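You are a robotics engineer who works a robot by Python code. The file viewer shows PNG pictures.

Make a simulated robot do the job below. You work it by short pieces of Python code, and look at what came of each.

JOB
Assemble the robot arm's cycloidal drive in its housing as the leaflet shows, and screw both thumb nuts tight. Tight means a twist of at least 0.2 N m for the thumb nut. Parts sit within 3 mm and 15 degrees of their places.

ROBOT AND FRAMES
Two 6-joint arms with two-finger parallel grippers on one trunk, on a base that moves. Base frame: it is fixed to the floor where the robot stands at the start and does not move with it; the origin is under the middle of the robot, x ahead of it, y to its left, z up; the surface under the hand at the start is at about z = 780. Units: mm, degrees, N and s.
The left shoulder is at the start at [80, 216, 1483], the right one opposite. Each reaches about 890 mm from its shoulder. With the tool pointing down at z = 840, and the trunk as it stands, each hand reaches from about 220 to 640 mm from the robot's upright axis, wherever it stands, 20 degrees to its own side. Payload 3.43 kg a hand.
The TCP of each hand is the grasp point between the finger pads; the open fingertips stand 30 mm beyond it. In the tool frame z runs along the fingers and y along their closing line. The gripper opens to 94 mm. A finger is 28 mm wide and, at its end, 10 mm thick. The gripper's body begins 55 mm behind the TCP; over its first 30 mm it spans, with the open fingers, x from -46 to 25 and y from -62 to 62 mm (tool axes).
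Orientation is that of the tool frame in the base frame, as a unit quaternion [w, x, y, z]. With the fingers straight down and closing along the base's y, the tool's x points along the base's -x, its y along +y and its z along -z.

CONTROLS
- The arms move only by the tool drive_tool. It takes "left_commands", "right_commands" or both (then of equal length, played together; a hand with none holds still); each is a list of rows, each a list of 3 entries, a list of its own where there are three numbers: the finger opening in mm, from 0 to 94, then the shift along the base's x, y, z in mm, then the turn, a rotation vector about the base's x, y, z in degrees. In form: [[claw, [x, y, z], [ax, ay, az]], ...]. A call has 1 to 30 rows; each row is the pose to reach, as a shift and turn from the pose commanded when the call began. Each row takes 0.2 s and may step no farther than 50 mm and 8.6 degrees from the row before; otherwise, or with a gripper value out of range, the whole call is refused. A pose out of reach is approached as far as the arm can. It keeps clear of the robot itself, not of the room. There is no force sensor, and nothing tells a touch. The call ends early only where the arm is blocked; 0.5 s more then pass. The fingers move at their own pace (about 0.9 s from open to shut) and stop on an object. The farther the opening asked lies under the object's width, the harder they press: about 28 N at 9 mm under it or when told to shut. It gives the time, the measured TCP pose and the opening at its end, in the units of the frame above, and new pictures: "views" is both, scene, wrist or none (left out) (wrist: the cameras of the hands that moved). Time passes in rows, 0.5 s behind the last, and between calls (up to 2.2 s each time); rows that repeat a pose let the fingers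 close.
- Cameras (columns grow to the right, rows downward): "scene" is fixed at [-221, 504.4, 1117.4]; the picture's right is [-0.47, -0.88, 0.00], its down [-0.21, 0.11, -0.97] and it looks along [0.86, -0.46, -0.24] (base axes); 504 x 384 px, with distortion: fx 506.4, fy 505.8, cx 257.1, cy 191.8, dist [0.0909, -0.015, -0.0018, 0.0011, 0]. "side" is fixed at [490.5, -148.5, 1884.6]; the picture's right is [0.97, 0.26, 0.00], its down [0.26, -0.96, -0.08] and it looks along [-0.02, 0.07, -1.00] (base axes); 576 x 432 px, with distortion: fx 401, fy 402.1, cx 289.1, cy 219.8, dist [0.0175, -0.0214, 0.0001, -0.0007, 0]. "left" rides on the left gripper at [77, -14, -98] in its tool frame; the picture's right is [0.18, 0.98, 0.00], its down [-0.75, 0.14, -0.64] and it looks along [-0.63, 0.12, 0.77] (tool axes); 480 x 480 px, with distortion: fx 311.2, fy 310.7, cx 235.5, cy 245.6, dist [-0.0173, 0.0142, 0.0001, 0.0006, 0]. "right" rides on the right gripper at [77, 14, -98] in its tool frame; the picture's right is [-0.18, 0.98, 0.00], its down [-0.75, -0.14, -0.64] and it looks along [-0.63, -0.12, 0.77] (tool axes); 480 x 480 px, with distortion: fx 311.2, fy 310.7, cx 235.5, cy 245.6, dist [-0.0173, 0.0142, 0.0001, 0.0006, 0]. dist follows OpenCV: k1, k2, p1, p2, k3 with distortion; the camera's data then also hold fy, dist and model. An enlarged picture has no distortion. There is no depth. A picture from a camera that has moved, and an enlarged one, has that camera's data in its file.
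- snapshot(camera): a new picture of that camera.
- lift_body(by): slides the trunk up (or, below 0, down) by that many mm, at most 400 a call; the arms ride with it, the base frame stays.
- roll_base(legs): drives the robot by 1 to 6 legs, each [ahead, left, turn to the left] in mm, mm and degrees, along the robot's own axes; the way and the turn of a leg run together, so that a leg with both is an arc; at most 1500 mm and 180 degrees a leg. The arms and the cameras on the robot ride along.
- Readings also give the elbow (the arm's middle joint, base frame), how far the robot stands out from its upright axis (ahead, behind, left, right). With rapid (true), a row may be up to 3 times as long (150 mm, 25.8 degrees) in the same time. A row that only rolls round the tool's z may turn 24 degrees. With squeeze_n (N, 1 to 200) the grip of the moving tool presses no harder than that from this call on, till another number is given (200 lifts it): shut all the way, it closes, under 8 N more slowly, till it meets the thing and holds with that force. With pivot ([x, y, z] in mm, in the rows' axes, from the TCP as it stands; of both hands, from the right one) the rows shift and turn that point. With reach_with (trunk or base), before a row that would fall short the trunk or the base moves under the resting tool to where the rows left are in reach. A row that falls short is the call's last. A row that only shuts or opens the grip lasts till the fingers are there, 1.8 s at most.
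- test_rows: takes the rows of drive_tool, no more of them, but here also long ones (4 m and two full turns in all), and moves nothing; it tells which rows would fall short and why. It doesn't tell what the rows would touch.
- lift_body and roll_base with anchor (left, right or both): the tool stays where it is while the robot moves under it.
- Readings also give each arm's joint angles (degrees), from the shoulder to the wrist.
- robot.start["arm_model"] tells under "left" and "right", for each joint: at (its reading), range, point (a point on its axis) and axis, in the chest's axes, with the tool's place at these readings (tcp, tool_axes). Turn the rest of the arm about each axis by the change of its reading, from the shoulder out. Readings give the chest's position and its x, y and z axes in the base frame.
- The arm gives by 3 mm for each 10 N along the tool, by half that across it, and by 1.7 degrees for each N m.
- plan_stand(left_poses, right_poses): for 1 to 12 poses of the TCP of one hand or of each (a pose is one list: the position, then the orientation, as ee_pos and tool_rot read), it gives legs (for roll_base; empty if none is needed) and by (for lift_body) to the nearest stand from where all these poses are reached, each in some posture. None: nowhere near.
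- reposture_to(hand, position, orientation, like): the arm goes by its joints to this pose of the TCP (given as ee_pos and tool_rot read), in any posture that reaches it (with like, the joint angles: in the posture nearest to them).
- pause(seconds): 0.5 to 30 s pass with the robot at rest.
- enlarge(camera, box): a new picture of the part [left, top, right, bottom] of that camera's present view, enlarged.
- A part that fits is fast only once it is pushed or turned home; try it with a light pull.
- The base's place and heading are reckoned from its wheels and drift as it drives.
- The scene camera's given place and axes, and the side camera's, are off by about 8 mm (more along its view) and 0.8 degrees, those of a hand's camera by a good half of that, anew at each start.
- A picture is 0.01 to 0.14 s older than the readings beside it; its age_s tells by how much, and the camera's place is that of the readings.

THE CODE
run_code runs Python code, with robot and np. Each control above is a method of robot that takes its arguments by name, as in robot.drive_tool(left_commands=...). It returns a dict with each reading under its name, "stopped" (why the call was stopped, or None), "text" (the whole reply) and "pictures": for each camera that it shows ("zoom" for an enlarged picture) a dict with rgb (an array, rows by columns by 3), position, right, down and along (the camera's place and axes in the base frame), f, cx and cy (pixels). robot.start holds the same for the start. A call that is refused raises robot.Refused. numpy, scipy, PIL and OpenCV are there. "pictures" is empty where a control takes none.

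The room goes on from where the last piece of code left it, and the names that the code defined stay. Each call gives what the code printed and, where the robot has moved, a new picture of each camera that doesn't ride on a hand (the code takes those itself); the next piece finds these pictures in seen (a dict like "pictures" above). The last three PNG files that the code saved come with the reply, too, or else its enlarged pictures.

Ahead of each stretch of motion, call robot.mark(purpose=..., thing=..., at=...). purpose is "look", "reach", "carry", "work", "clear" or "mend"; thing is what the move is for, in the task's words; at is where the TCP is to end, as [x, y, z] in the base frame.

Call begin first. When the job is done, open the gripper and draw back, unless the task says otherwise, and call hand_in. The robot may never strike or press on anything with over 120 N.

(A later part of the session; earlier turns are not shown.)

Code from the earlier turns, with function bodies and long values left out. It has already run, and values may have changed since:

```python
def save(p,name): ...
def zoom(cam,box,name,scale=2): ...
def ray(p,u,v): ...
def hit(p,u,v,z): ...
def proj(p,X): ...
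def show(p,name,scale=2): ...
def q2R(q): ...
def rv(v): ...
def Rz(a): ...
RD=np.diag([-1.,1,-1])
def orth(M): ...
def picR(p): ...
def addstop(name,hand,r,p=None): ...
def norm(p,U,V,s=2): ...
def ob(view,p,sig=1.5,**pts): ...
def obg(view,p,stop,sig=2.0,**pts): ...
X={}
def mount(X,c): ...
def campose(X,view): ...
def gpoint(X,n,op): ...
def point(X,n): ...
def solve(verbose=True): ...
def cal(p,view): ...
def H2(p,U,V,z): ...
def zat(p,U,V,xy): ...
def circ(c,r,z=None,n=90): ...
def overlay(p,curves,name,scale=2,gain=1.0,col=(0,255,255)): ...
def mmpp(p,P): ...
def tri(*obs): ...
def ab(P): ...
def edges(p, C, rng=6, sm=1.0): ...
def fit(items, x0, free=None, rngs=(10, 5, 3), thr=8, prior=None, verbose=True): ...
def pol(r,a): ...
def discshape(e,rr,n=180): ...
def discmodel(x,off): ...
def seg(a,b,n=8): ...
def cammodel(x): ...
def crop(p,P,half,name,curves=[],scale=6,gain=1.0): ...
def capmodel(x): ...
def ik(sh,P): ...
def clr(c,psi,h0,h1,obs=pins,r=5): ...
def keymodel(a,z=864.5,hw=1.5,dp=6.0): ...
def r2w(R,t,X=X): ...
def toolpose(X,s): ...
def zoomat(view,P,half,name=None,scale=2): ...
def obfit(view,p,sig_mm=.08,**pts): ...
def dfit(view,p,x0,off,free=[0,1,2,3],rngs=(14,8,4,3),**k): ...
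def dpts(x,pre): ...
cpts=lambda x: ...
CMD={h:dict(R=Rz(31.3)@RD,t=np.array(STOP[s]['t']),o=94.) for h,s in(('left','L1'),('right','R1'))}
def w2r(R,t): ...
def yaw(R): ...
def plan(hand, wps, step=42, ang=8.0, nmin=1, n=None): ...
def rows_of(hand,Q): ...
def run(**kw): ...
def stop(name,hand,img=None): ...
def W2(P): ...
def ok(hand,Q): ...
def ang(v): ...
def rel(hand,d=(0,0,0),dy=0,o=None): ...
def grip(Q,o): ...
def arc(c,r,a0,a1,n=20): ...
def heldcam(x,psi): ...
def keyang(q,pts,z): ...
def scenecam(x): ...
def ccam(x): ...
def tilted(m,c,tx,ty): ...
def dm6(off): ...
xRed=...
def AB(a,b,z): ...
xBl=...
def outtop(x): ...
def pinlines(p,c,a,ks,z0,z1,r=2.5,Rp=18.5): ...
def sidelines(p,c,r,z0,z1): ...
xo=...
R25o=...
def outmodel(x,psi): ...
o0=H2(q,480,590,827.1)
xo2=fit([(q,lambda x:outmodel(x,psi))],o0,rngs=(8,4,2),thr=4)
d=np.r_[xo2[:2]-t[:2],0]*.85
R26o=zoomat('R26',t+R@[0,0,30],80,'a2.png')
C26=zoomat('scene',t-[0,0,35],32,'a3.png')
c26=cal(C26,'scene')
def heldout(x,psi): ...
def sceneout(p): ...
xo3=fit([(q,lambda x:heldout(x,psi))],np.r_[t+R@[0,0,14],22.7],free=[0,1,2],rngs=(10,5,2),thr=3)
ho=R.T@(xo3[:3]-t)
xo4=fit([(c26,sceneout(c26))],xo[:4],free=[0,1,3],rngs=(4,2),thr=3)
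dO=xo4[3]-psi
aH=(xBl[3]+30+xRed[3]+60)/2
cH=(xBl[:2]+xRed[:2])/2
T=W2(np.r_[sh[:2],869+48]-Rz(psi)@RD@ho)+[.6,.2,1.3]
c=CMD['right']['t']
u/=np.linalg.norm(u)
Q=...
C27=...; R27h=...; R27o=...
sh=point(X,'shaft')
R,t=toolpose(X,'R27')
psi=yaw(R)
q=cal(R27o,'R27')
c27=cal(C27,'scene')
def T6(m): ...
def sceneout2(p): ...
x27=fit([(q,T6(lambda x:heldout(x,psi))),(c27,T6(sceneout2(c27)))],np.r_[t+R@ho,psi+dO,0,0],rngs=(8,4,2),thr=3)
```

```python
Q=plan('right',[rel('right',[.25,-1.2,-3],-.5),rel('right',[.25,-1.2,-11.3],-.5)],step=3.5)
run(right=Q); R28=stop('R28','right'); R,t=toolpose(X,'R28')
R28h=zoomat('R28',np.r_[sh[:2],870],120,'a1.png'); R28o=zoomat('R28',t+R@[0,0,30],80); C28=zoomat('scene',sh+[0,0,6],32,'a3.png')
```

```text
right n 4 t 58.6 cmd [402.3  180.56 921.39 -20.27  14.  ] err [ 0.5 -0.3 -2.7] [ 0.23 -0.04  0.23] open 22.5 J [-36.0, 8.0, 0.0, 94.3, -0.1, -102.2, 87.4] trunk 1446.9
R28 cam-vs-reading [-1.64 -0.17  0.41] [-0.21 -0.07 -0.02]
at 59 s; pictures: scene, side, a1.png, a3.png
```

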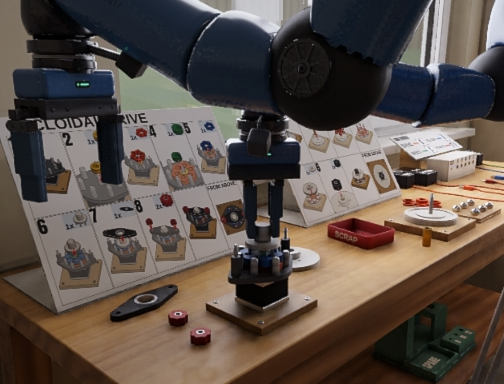

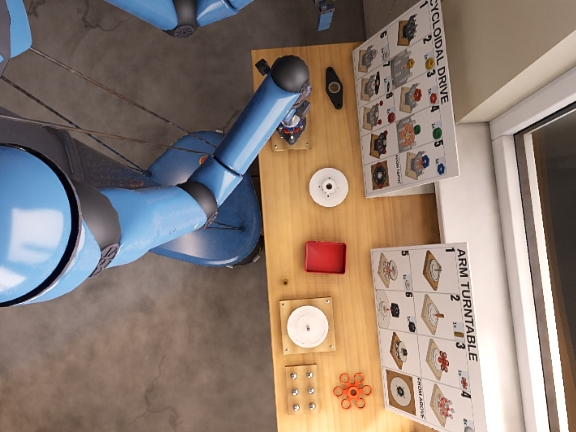

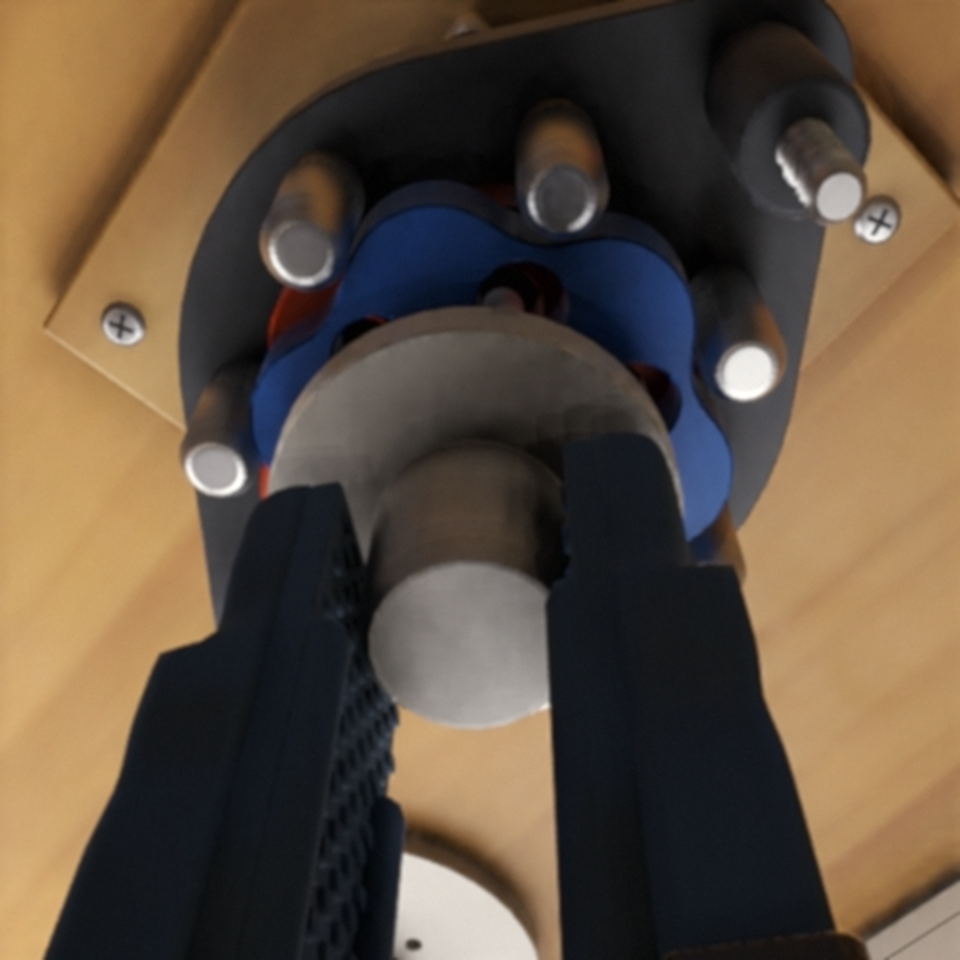

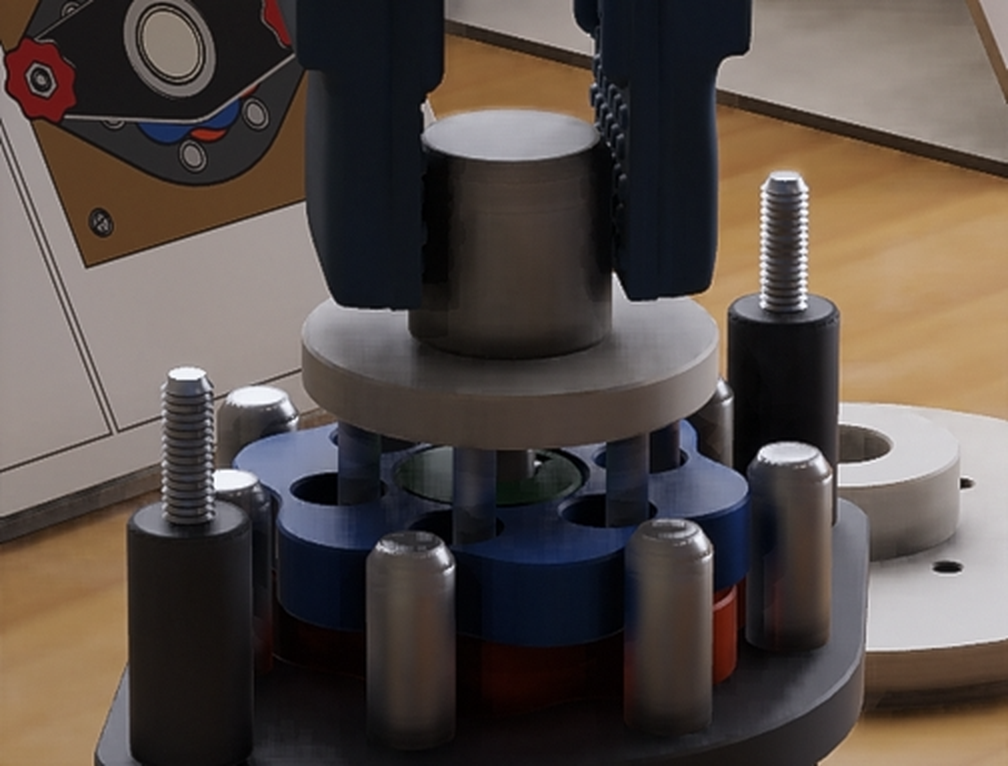

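```python
ob('R28',R28h,P5=(301,251),P4=(559,197),stA=(840,197),s4=(123,324),s2=(878,220),P6=(215,467),P3=(747,371))
solve(False); sh=point(X,'shaft'); KA=X['H'][2]; R,t=toolpose(X,'R28'); print(t,yaw(R)); psi=yaw(R)
q=cal(R28o,'R28'); c28=cal(C28,'scene')
def sceneout3(p): return lambda x:[circ(x[:3],10.46,n=50),arc(np.array(x[:3])-[0,0,23.6],24.32,50,255,50)]+pinlines(p,x,x[3],[1,2,3],x[2]-39,x[2]-33,2.44,18.5)
x28=fit([(q,T6(lambda x:heldout(x,psi))),(c28,T6(sceneout3(c28)))],np.r_[t+R@ho+[0,0,.4],psi+dO,0,0],rngs=(6,4,2),thr=3)
print('tips centre - shaft',x28[:3]-sh-[0,0,48],'turn',x28[3]-aH,'pred',t+R@ho-sh)
xBl2=fit([(c28,lambda x:[dm6(30)(x)[0][85:160]]),(cal(R28h,'R28'),lambda x:[dm6(30)(x)[0][45:125]])],xBl,free=[0,1,3],rngs=(6,3,2),thr=3); print(xBl2[:4]-xBl[:4])
overlay(c28,T6(sceneout3(c28))(x28)+[dm6(30)(xBl2)[0]],'a2.png',gain=1.5)
```

```text
rms 0.53 []
[402.91978441 179.77503808 919.31507583] -20.019878080059375
fit [402.4  180.04 905.85  19.53   0.23  -0.13] n 205 med 0.28 inl 0.85
tips centre - shaft [  0.05300996  -1.23526027 -12.13770972] turn -0.020771916685603742 pred [ 0.2651328  -1.51717226 34.93598011]
fit [401.65 183.05 865.13 -10.63   0.     0.  ] n 128 med 0.47 inl 0.92
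[ 0.22833229 -0.49672725  0.         -0.40855995]
at 59 s; pictures: a2.png
```

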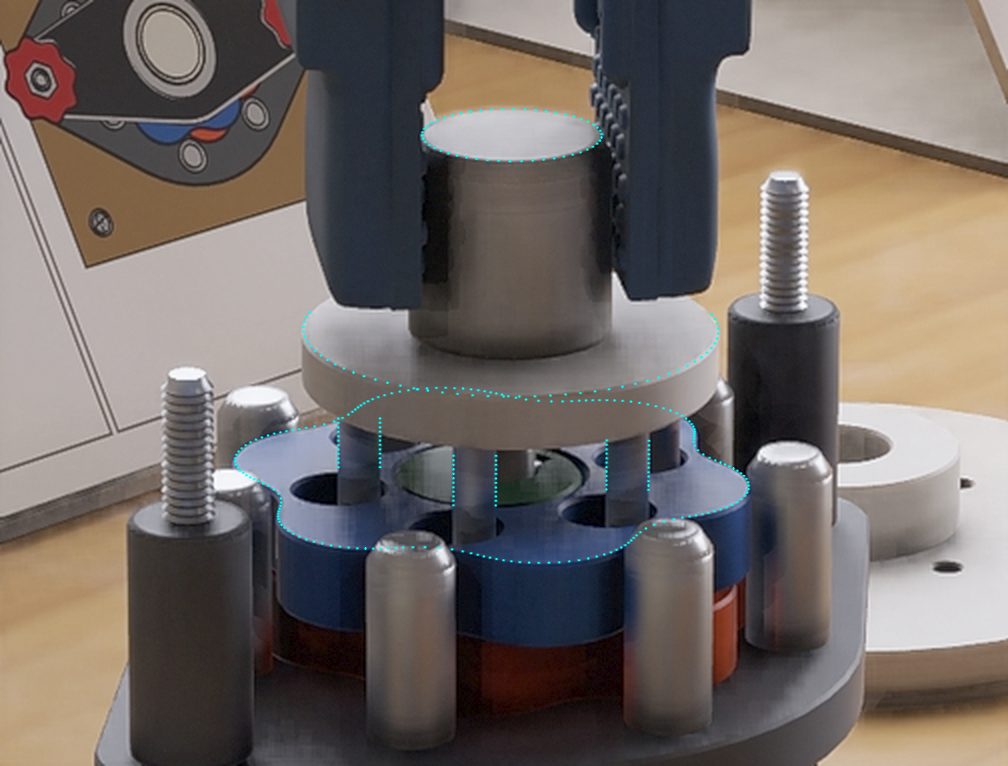

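```python
Q=plan('right',[rel('right',[-.05,1.1,-1.5]),rel('right',[-.05,1.1,-10.6])],step=2.8)
run(right=Q); R29=stop('R29','right'); R,t=toolpose(X,'R29')
R29h=zoomat('R29',np.r_[sh[:2],870],125,'a1.png'); R29o=zoomat('R29',t+R@[0,0,30],80); C29=zoomat('scene',sh+[0,0,6],32,'a3.png')
c29=cal(C29,'scene'); x29=fit([(c29,lambda x:sceneout3(c29)(x)[:2])],np.r_[sh[:2],895.3,19.5],free=[2],rngs=(10,4,2),thr=3)
```

```text
right n 4 t 59.9 cmd [402.25 181.66 910.79 -20.27  14.  ] err [-1.2  0.5 -1.5] [ 0.21 -0.15  0.23] open 22.5 J [-36.2, 8.0, 0.0, 92.6, -0.1, -100.4, 87.5] trunk 1446.9
R29 cam-vs-reading [-0.34 -0.31 -0.38] [-0.14  0.02  0.05]
fit [402.35 181.28 895.68  19.5 ] n 78 med 0.26 inl 0.88
at 60 s; pictures: scene, side, a1.png, a3.png
```

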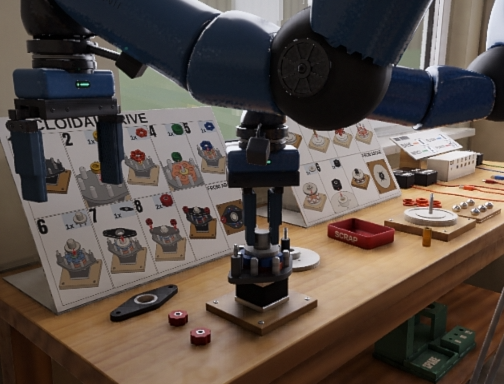

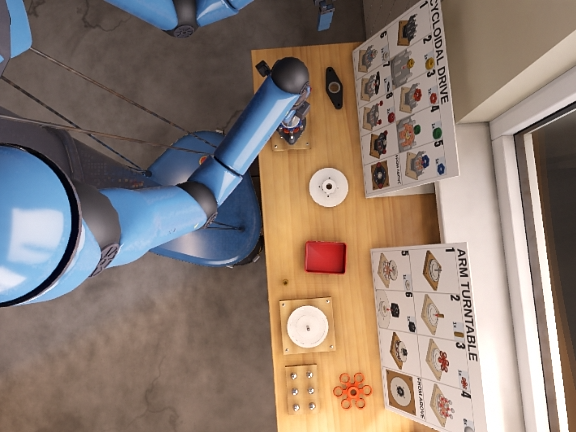

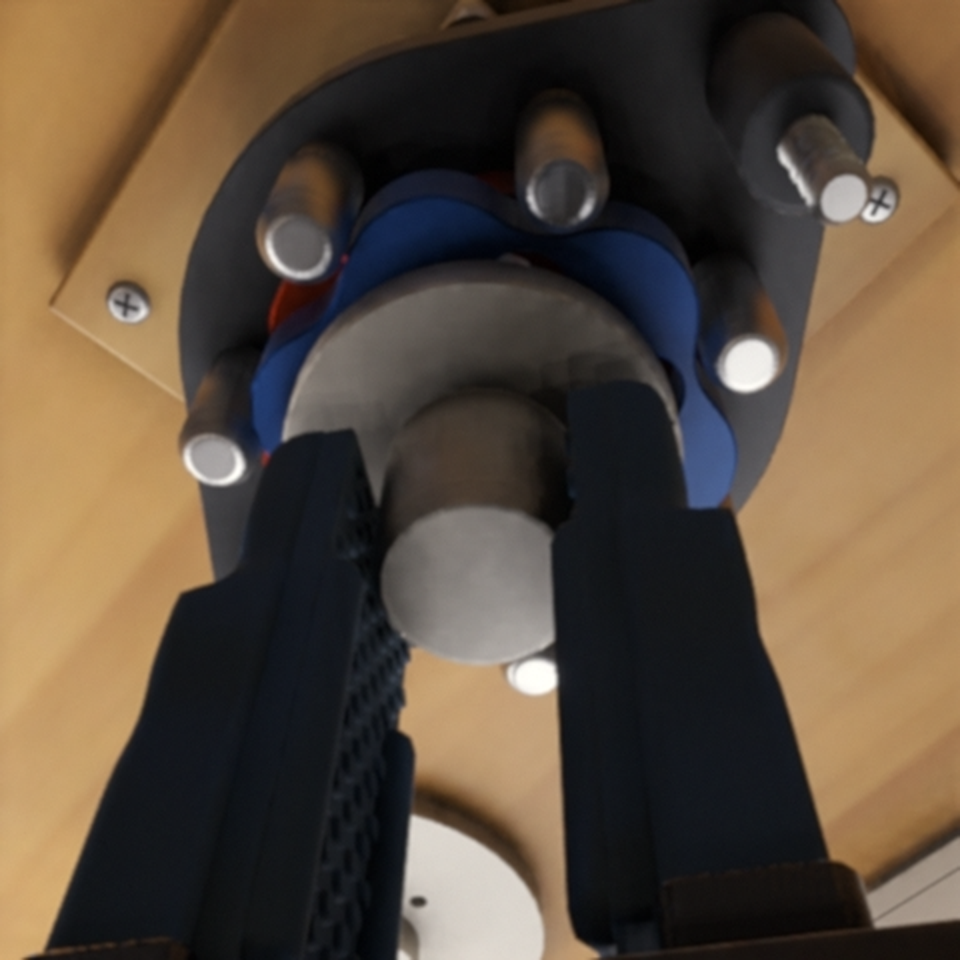

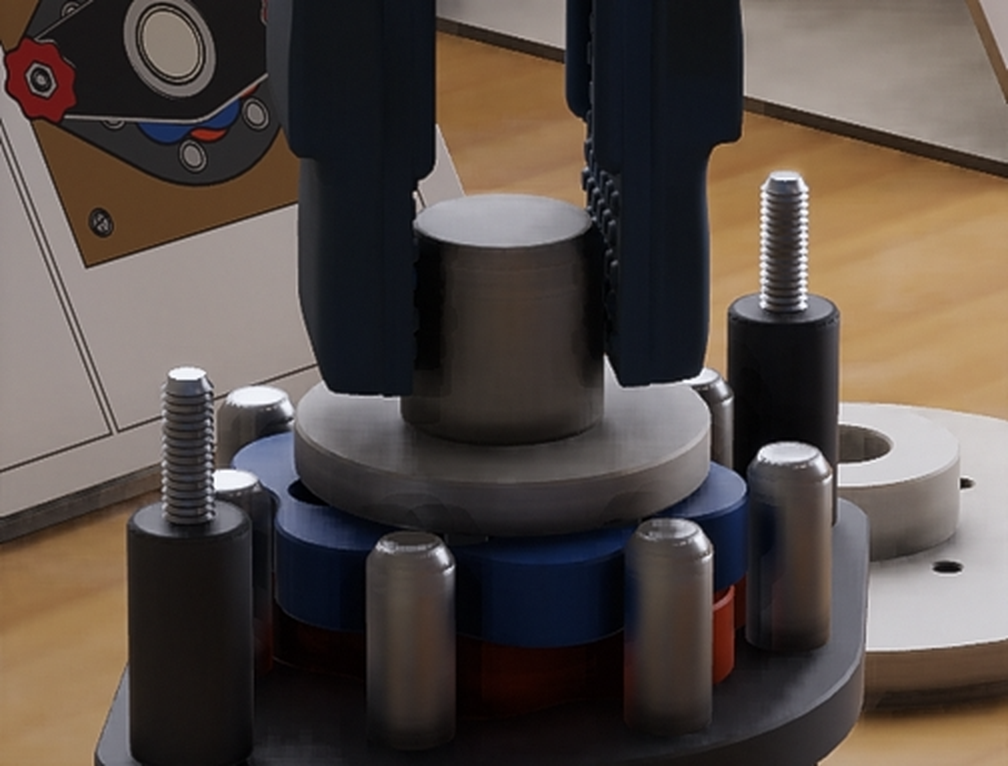

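```python
robot.mark(purpose='clear',thing='output hub',at=[500,-90,950])
run(right=np.array([np.r_[CMD['right']['t'],CMD['right']['yaw'],29]]))
C30=zoomat('scene',sh+[0,0,6],32); c30=cal(C30,'scene'); x30=fit([(c30,lambda x:sceneout3(c30)(x)[:2])],np.r_[sh[:2],895.3,19.5],free=[2],rngs=(10,4,2),thr=3)
cap=(X['p_capA']+X['p_capB'])/2; CA=ang(X['p_capA']-X['p_capB']); print(cap,CA)
CMD['left']['yaw']=31.3; cl=CMD['left']['t']; T=W2(np.r_[cap[:2],842])
QL=plan('left',[(np.r_[cl[:2]*.3+T[:2]*.7,925],90,76),(T,CA,64)],step=36,ang=7.5)
c=CMD['right']['t']
QR=plan('right',[(c+[0,0,24],-20,29),(np.r_[(c+pol(35,-55))[:2],948],-18,34),(np.array([510,-90,950.]),0,50)],n=len(QL))
print(len(QL),QR[:5].round(0))
if ok('left',QL) and ok('right',QR):
    robot.mark(purpose='reach',thing='cap',at=[float(T[0]),float(T[1]),812])
    run(left=QL,right=QR); L2=stop('L2','left','a1.png'); L2c=zoomat('L2',cap,125,'a2.png'); C31=zoomat('scene',sh+[0,0,3],32,'a3.png')
```

```text
right n 1 t 60.6 cmd [402.25 181.66 910.79 -20.27  29.  ] err [-0.9  0.6 -1.2] [ 0.21 -0.15  0.23] open 28.3 J [-36.1, 8.0, 0.0, 92.5, -0.1, -100.4, 87.4] trunk 1447.0
fit [402.35 181.28 895.    19.5 ] n 77 med 0.43 inl 0.82
[491.96225013 325.93638428 788.2180556 ] 118.57214074511647
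13 [[402. 182. 929. -20.  29.]
 [406. 177. 941. -20.  30.]
 [422. 154. 948. -18.  34.]
 [433. 132. 948. -17.  36.]
 [445. 108. 949. -15.  39.]]
every row is in reach
every row is in reach
left n 13 t 64.0 cmd [490.73 326.17 842.   118.57  64.  ] err [-1.2  0.1 -1.2] [ 0.06  0.1  -0.26] open 64.1 J [-13.4, 24.9, 0.0, 55.9, -0.1, -81.0, 100.4] trunk 1447.4
right n 13 t 64.0 cmd [510. -90. 950.   0.  50.] err [-0.  -1.4  0.5] [ 0.11  0.11 -0.  ] open 50.0 J [10.2, -10.0, 0.0, 119.5, 0.2, -109.7, 21.3] trunk 1447.4
L2 cam-vs-reading [-1.24 -0.08  0.74] [-0.01  0.11 -0.1 ]
at 64 s; pictures: scene, side, a1.png, a2.png, a3.png
```

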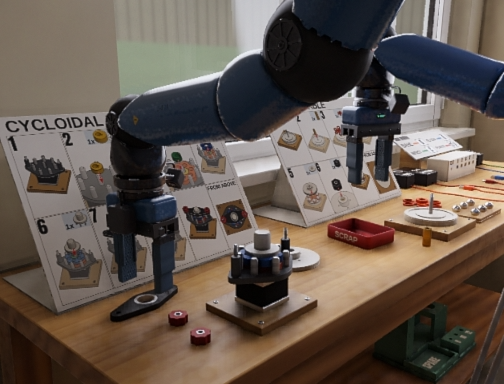

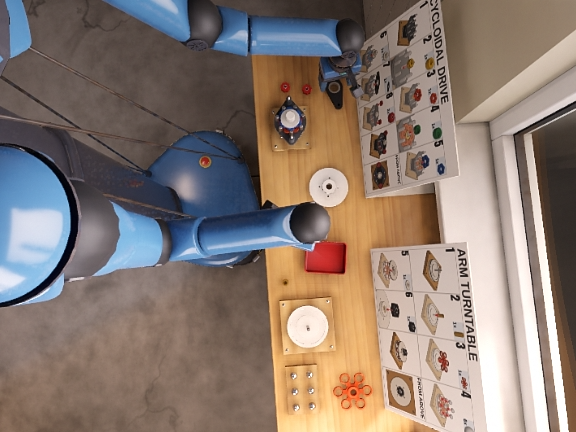

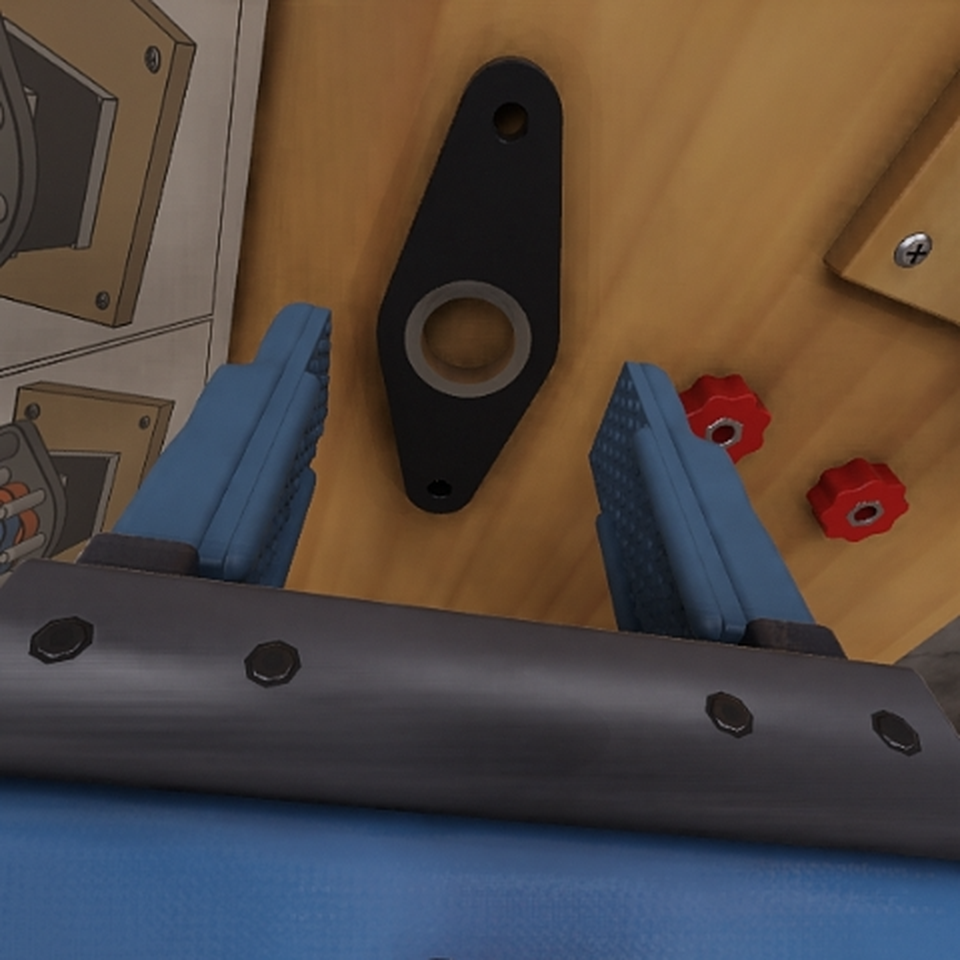

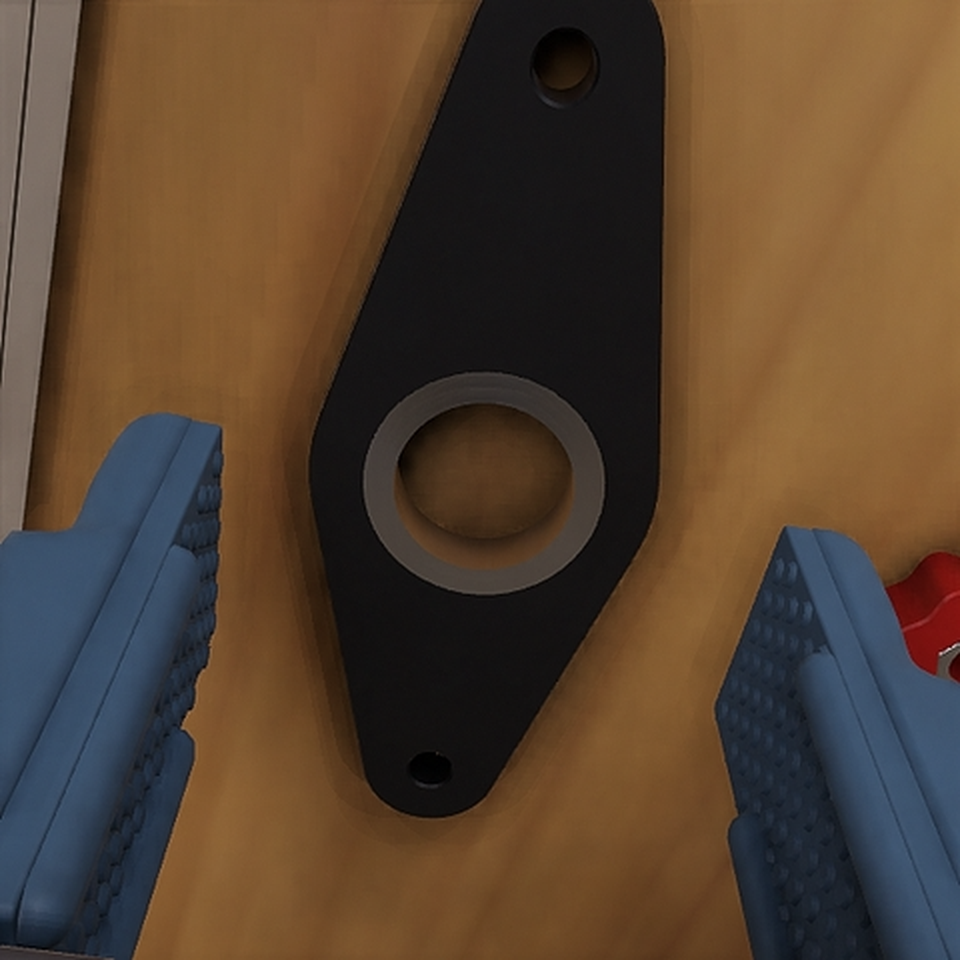

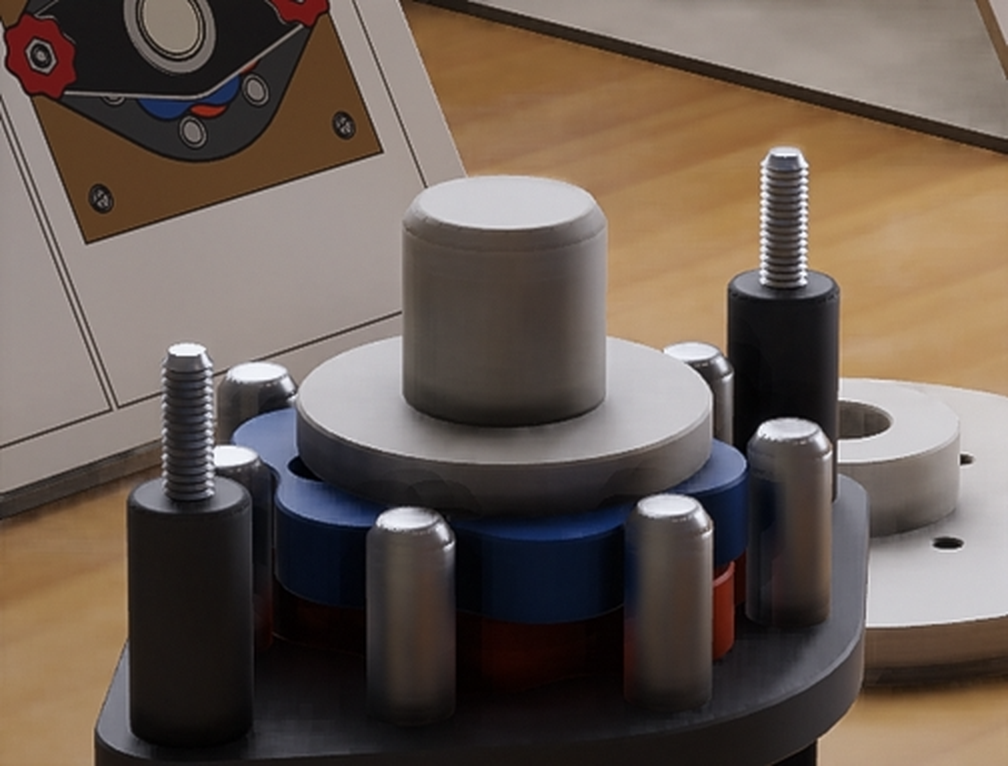

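```python
q=cal(L2c,'L2'); c0=H2(q,484,487,788.2); CP_=[12.32,16.5,51.05,3.8]
xc2=fit([(q,capmodel)],np.r_[c0,CA-180,CP_],free=[0,1,2,3],rngs=(8,4,2),thr=3); overlay(q,capmodel(xc2),'a1.png',gain=1.8)
cpts=lambda x:dict(capC=x[:3]+[0,0,.3],capB=x[:3]+pol(51.05,x[3]),capA=x[:3]-pol(51.05,x[3]))
obfit('L2',L2c,**cpts(xc2)); ob('L2',L2,1.5,nut2=(723,433),nut1=(865,513),s2=(917,254)); obg('L2',L2c,'L2',nm=(221,426),np_=(786,527),fp=(716,713))
solve(False); print(X['c_left'].round(2),X['s_L2'].round(2),X['odo'].round(2))
R,t=toolpose(X,'L2'); cap=(X['p_capA']+X['p_capB'])/2; CA=ang(X['p_capA']-X['p_capB']); print(t,yaw(R),cap,CA,R.T@(cap-t))
def cmdw(h): return r2w(CMD[h]['R'],CMD[h]['t'])[1]
print('actual-cmd',t-cmdw('left'))
L2n=zoomat('L2',(X['p_nut1']+X['p_nut2'])/2,70,'a2.png')
```

```text
fit [490.97 326.24 788.01 -61.46  12.32  16.5   51.05   3.8 ] n 221 med 0.04 inl 0.98
rms 0.54 []
[ 1.12  1.43  3.69 -0.16 -0.35 -0.18] [ 0.78 -0.19  0.12 -0.    0.02  0.  ] [ 1.34 -0.3   0.  ]
[490.99321971 325.76743706 841.28627906] 118.2580352742313 [491.91604703 325.92156021 788.24858329] 118.57007218670262 [ 0.41881504 -1.00206941 53.03482806]
actual-cmd [-1.07187121 -0.09998724 -0.71372094]
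at 64 s; pictures: a1.png, a2.png
```

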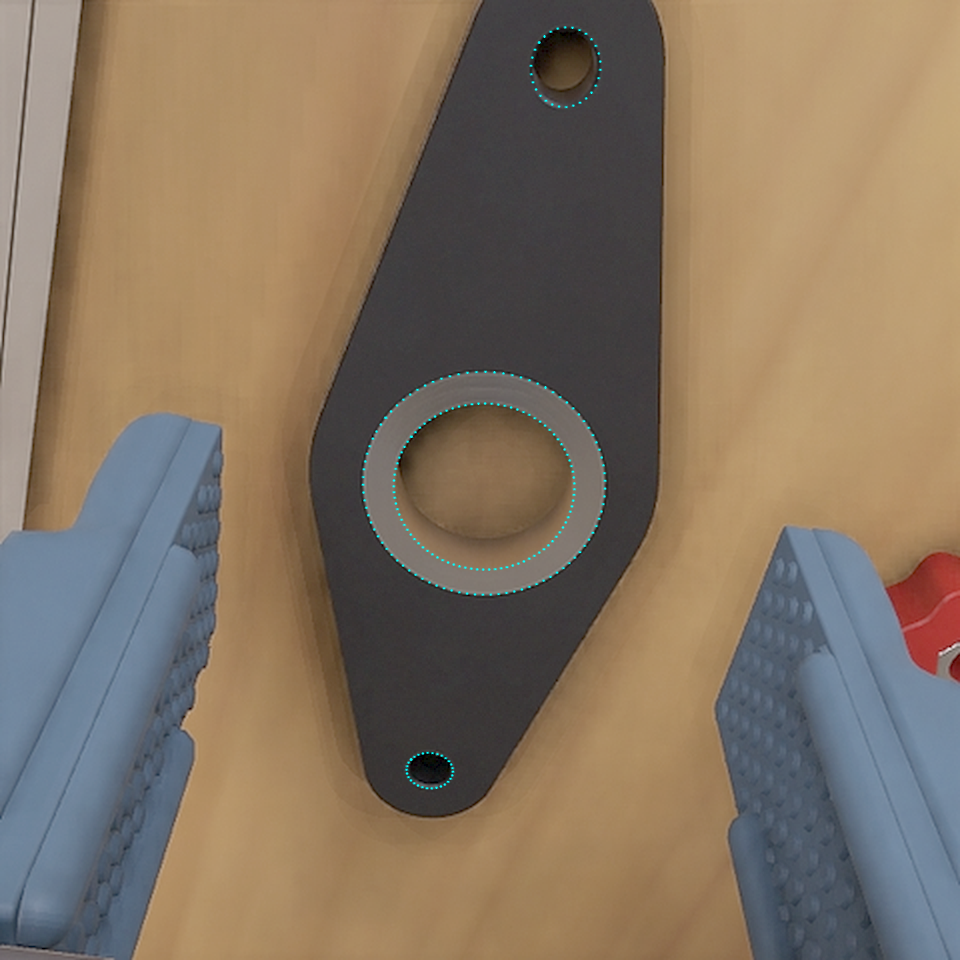

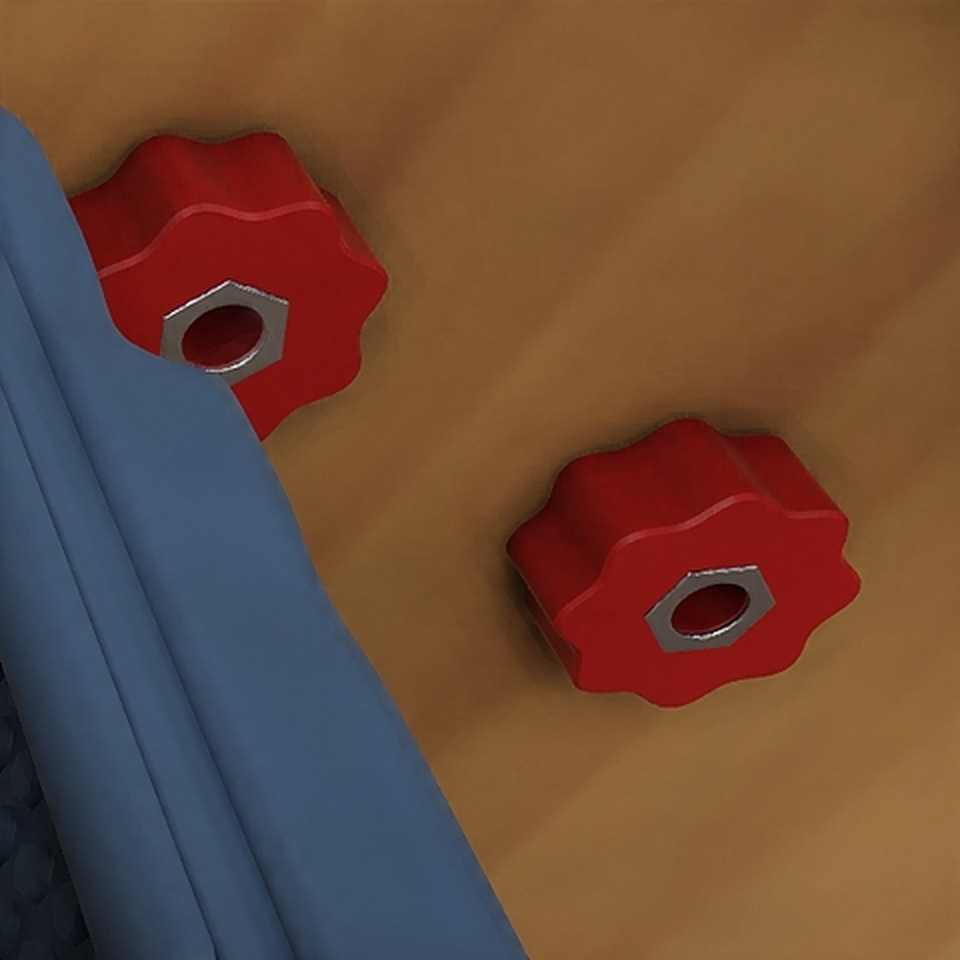

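```python
d=np.r_[(cap-t)[:2]*.5,cap[2]+23.1-t[2]]
Q=grip(plan('left',[rel('left',d*[1,1,.5],.1,61),rel('left',d,.1,58)],step=12),38)
run(left=Q); L3=stop('L3','left'); R,t=toolpose(X,'L3'); L3c=zoomat('L3',t+R@[8,0,23],135); L3n=zoom('left',[330,150,480,300],'a2.png')
q=cal(L3c,'L3'); xc3=fit([(q,capmodel)],np.r_[t+R@[0,0,23.1],yaw(R)-180,CP_],free=[0,1,2,3],rngs=(12,6,3,2),thr=3); overlay(q,capmodel(xc3),'a1.png',gain=1.8)
hc=R.T@(xc3[:3]-t); dC=xc3[3]+180-yaw(R); print(hc,dC)
c31=cal(C31,'scene'); S31=zoomat('side',sh,36,'a3.png'); s31=cal(S31,'side')
xOut=fit([(c31,lambda x:sceneout3(c31)(x)[:2]+sidelines(c31,x,11.7,x[2]-20,x[2]-4)),(s31,lambda x:[arc(np.array(x[:3])-[0,0,23.7],24.45,0,220,50)])],np.r_[sh[:2],895,19.5],free=[0,1,2],rngs=(4,2),thr=3); print(xOut[:3]-sh)
```

```text
left n 4 t 65.9 cmd [491.19 326.24 812.06 118.67  38.  ] err [-0.1 -0.5 -0.7] [-0.27 -0.24  0.15] open 46.9 J [-13.4, 27.4, 0.0, 46.2, 0.3, -73.4, 100.8] trunk 1447.4
L3 cam-vs-reading [-2.48  0.1   0.75] [ 0.09  0.18 -0.14]
fit [490.87 326.18 788.73 -61.42  12.32  16.5   51.05   3.8 ] n 230 med 0.2 inl 0.93
[-0.89837131 -0.05849816 23.04223574] -0.17466781977482526
fit [401.85 180.92 895.11  19.5 ] n 171 med 0.24 inl 0.89
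[-0.49330523 -0.3624692  25.12367162]
at 66 s; pictures: scene, side, a2.png, a1.png, a3.png
```

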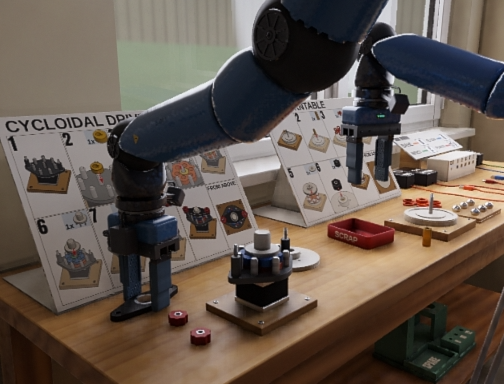

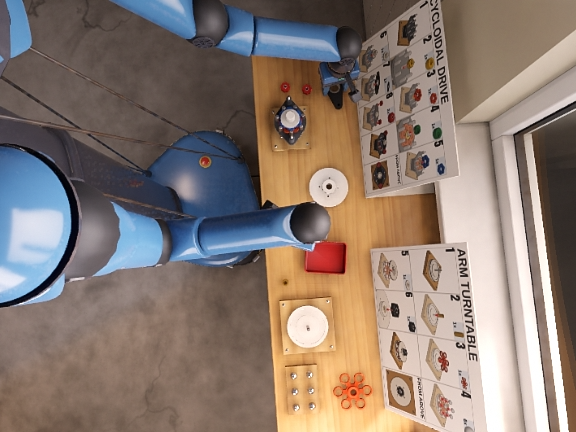

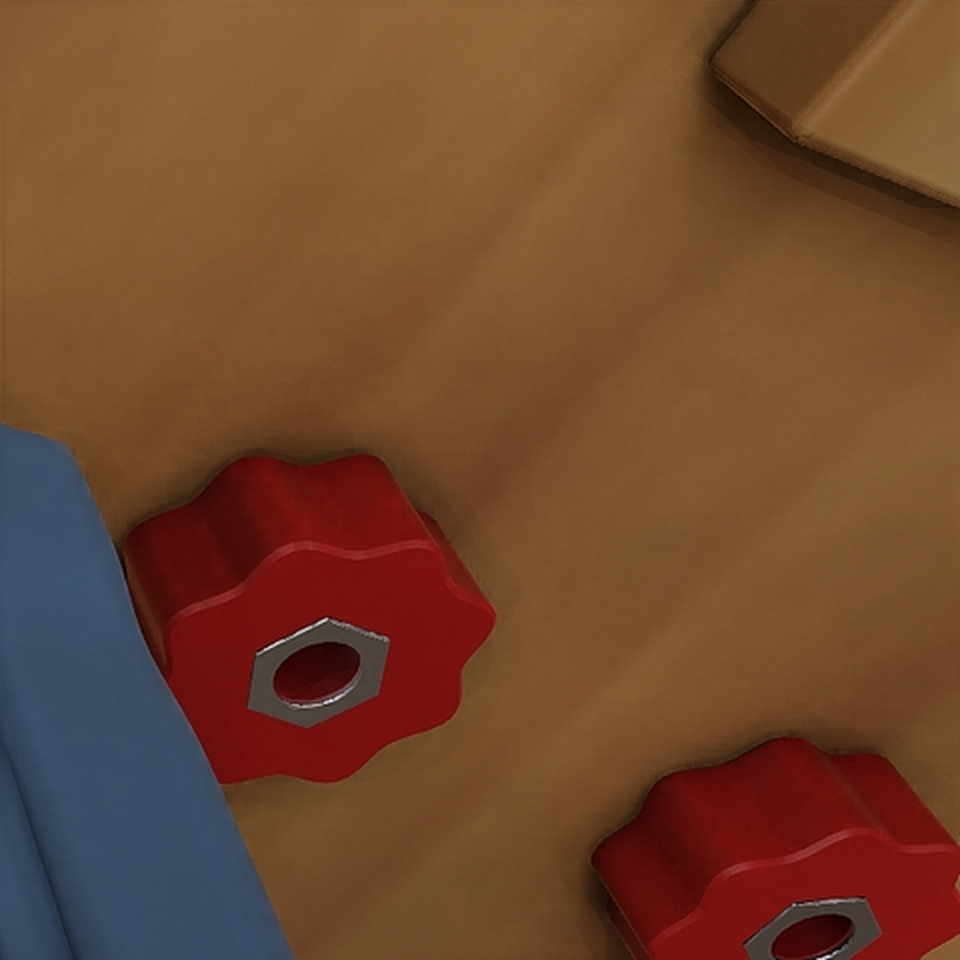

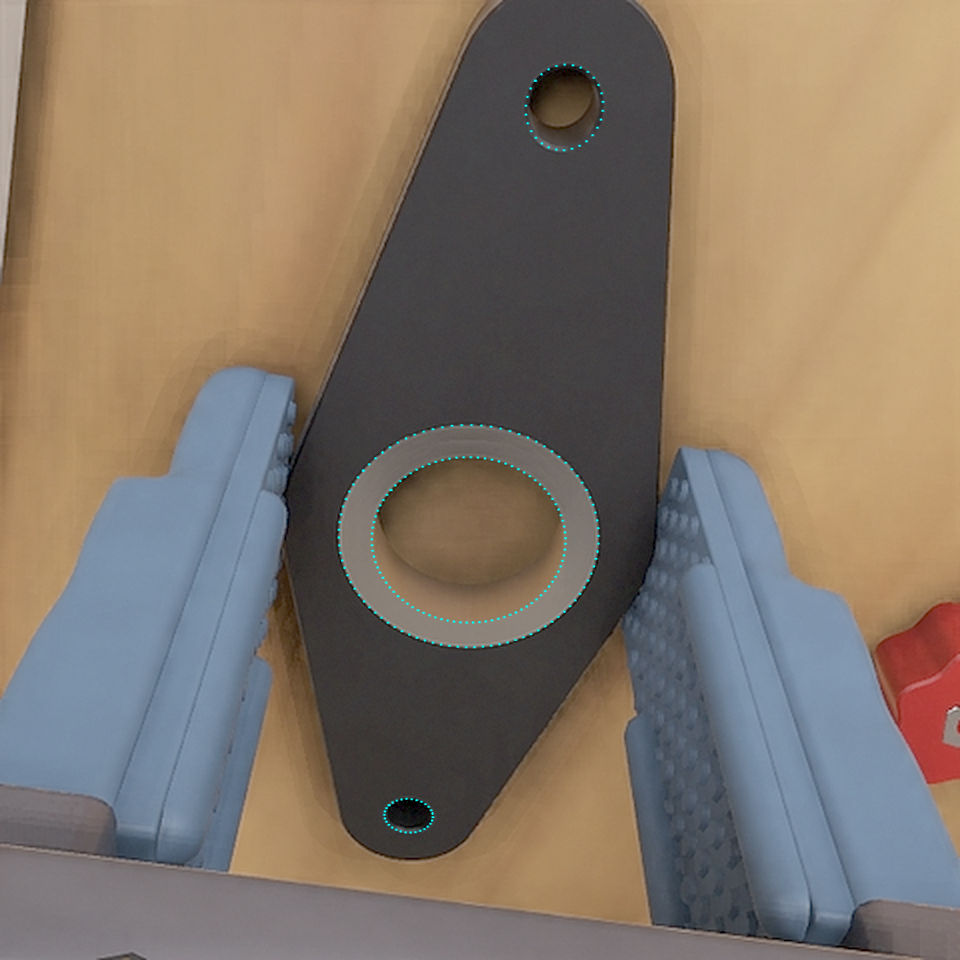

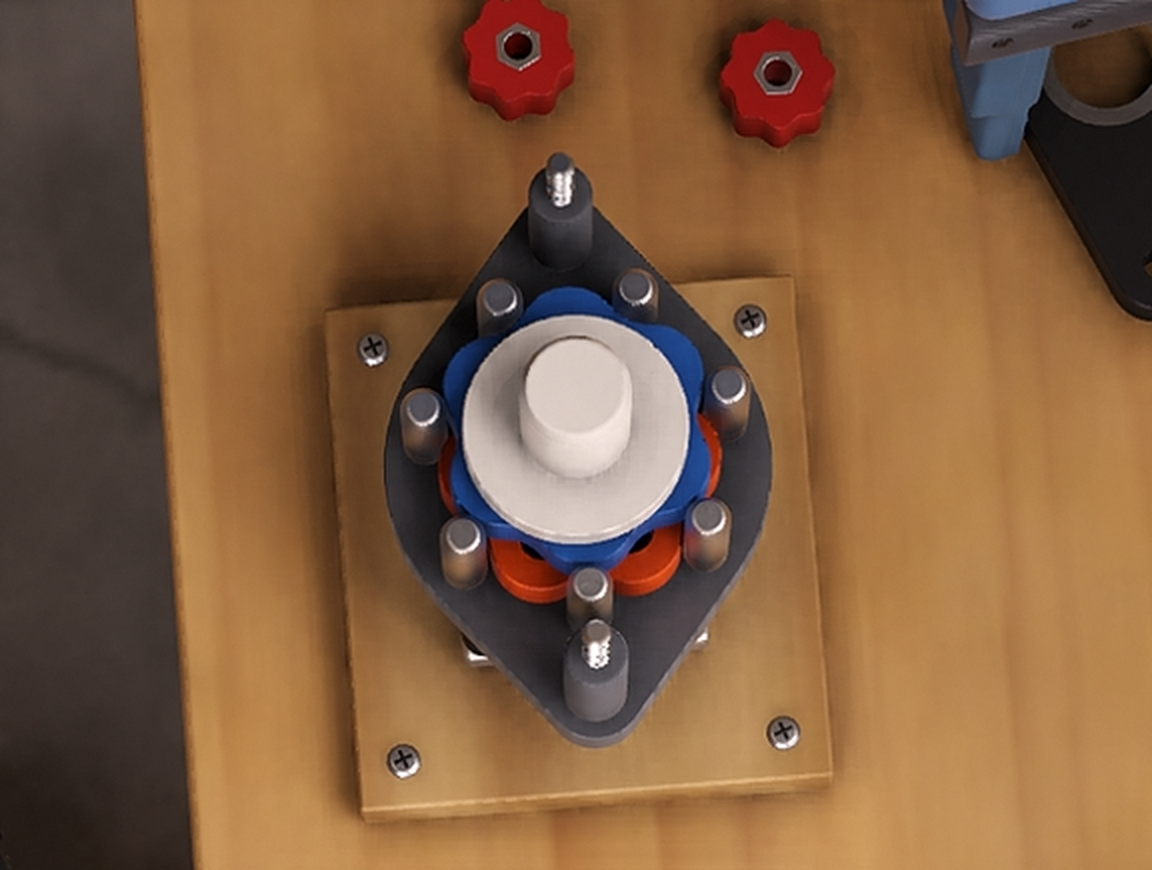

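```python
sh=point(X,'shaft'); KA=X['H'][2]; psi=KA+180-dC; T=W2(np.r_[sh[:2],899.3+9]-Rz(psi)@RD@hc); c=CMD['left']['t']; u=(T-c)*[1,1,0]; u/=np.linalg.norm(u)
Q=plan('left',[(c+[0,0,35],118,38),(np.r_[(c+u*25)[:2],910],116,38),(np.r_[(c+u*80)[:2],946],112,38),(np.r_[(T-u*20)[:2],945],psi,38),(T+[0,0,4],psi,38),(T,psi,38)],step=28)
Q=np.vstack([Q[:-1],(Q[-2]*.25+Q[-1]*.75),Q[-1]]); print(Q.round(0))
if ok('left',Q):
    robot.mark(purpose='carry',thing='cap',at=[float(T[0]),float(T[1]),905])
    run(left=Q); L4=stop('L4','left'); R,t=toolpose(X,'L4')
    L4c=zoomat('L4',t+R@[12,0,28],150,'a1.png'); C32=zoomat('scene',sh+[0,0,20],40,'a3.png')
```

```text
[[491. 326. 830. 118.  38.]
 [491. 326. 854. 118.  38.]
 [487. 319. 882. 117.  38.]
 [479. 306. 908. 116.  38.]
 [467. 286. 932. 114.  38.]
 [451. 261. 946. 112.  38.]
 [435. 235. 946. 111.  38.]
 [420. 211. 945. 110.  38.]
 [407. 190. 943. 109.  38.]
 [403. 183. 934. 109.  38.]
 [401. 181. 931. 109.  38.]]
every row is in reach
left n 11 t 68.5 cmd [401.27 180.66 931.34 109.42  38.  ] err [-0.8 -1.2  0.7] [-0.13 -0.19 -0.04] open 46.9 J [-30.3, 4.2, 0.0, 101.2, 0.2, -105.3, 108.5] trunk 1447.3
L4 cam-vs-reading [-2.5   0.47 -0.46] [-0.08  0.17  0.03]
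at 69 s; pictures: scene, side, a1.png, a3.png
```

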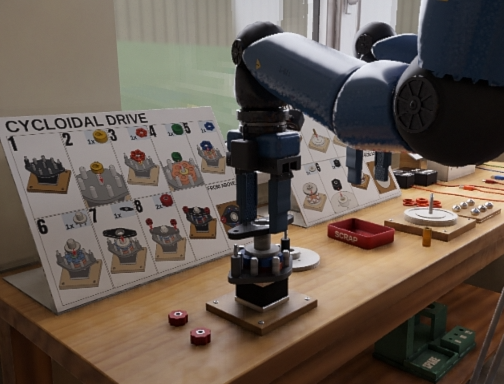

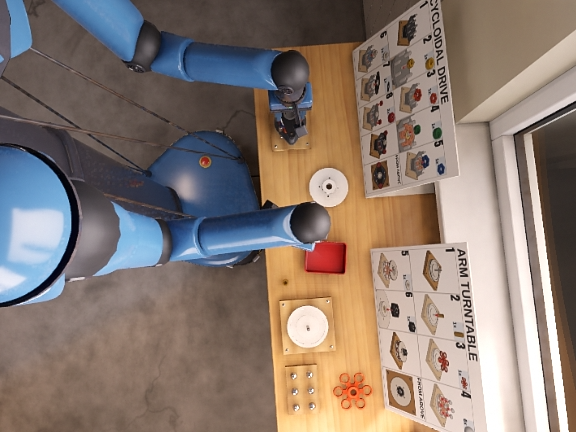

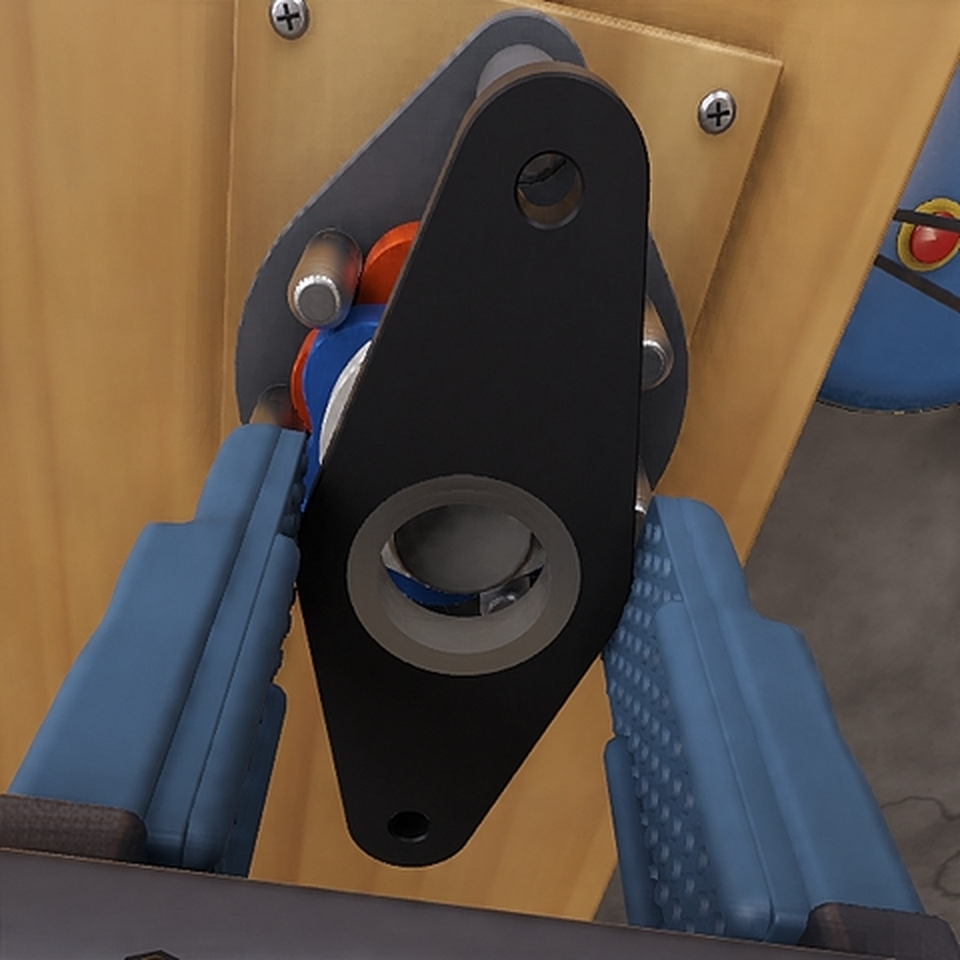

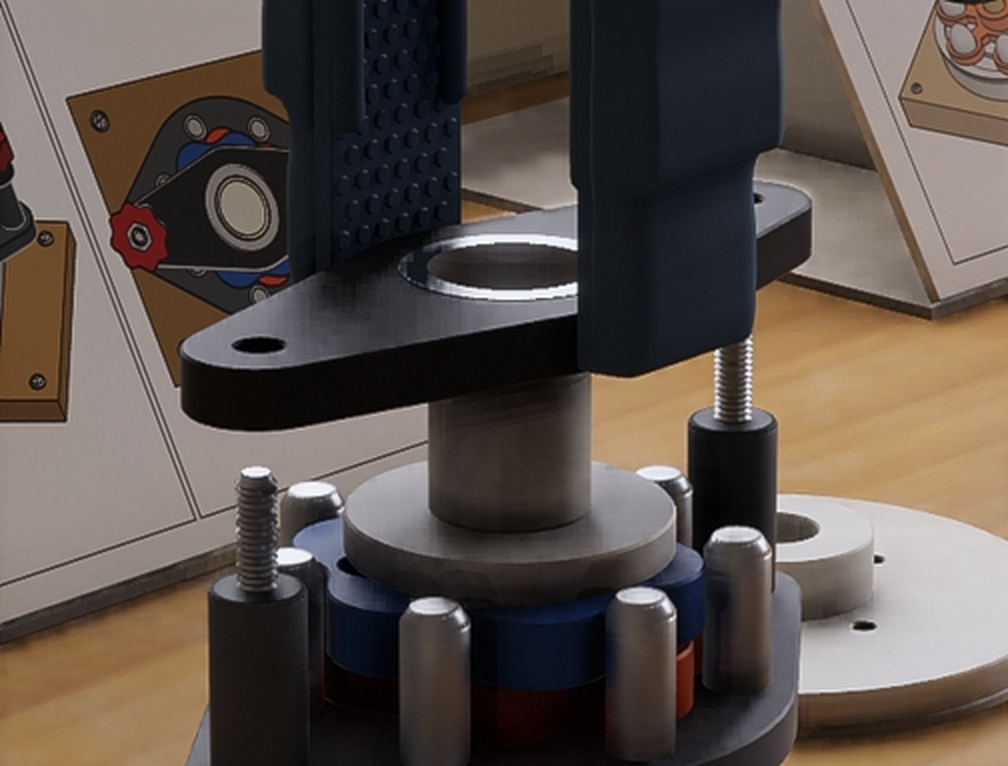

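```python
ob('L4',L4c,1.2,s3=(288,17),s4=(718,113),P1=(317,299)); ob('L4',L4c,2.5,P6=(647,357))
obg('scene',C32,'L4',3,fp=(579,371))
solve(False); sh=point(X,'shaft'); KA=X['H'][2]; R,t=toolpose(X,'L4'); print(t,yaw(R),X['s_L4'].round(2),'actual-cmd',t-cmdw('left'))
def cap6(x): return tilted(capmodel(np.r_[x[:4],CP_]),np.array(x[:3]),x[4],x[5])
def capscene(x):
    m=cap6(x); return [m[0][5:55],m[1][5:55],m[3]]
q=cal(L4c,'L4'); c32=cal(C32,'scene')
xa=fit([(q,cap6)],np.r_[t+R@hc,yaw(R)+dC-180,0,0],free=[0,1,2,3],rngs=(6,3,2),thr=3)
x32=fit([(q,cap6),(c32,capscene)],xa,rngs=(5,3,2),thr=3)
overlay(q,cap6(x32)+[circ(xOut[:3],10.46)],'a1.png',gain=1.8); overlay(c32,cap6(x32),'a2.png',gain=1.6)
print('cap - shaft',x32[:3]-sh,'turn',x32[3]-KA,'in hand',R.T@(x32[:3]-t))
```

```text
rms 0.55 []
[401.28478545 180.22982478 931.44236782] 109.347959553556 [ 0.69  0.77 -0.33 -0.02 -0.02 -0.04] actual-cmd [-1.33229341 -0.15565782  0.10013208]
fit [401.12 181.02 908.41 -71.16   0.     0.  ] n 221 med 0.22 inl 0.93
fit [401.11 181.04 908.37 -71.12  -0.13   0.08] n 331 med 0.23 inl 0.95
cap - shaft [-1.20696118 -0.16095556 38.32963156] turn -0.3679930670032121 in hand [-0.91354676 -0.08355476 23.0696467 ]
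at 69 s; pictures: a1.png, a2.png
```

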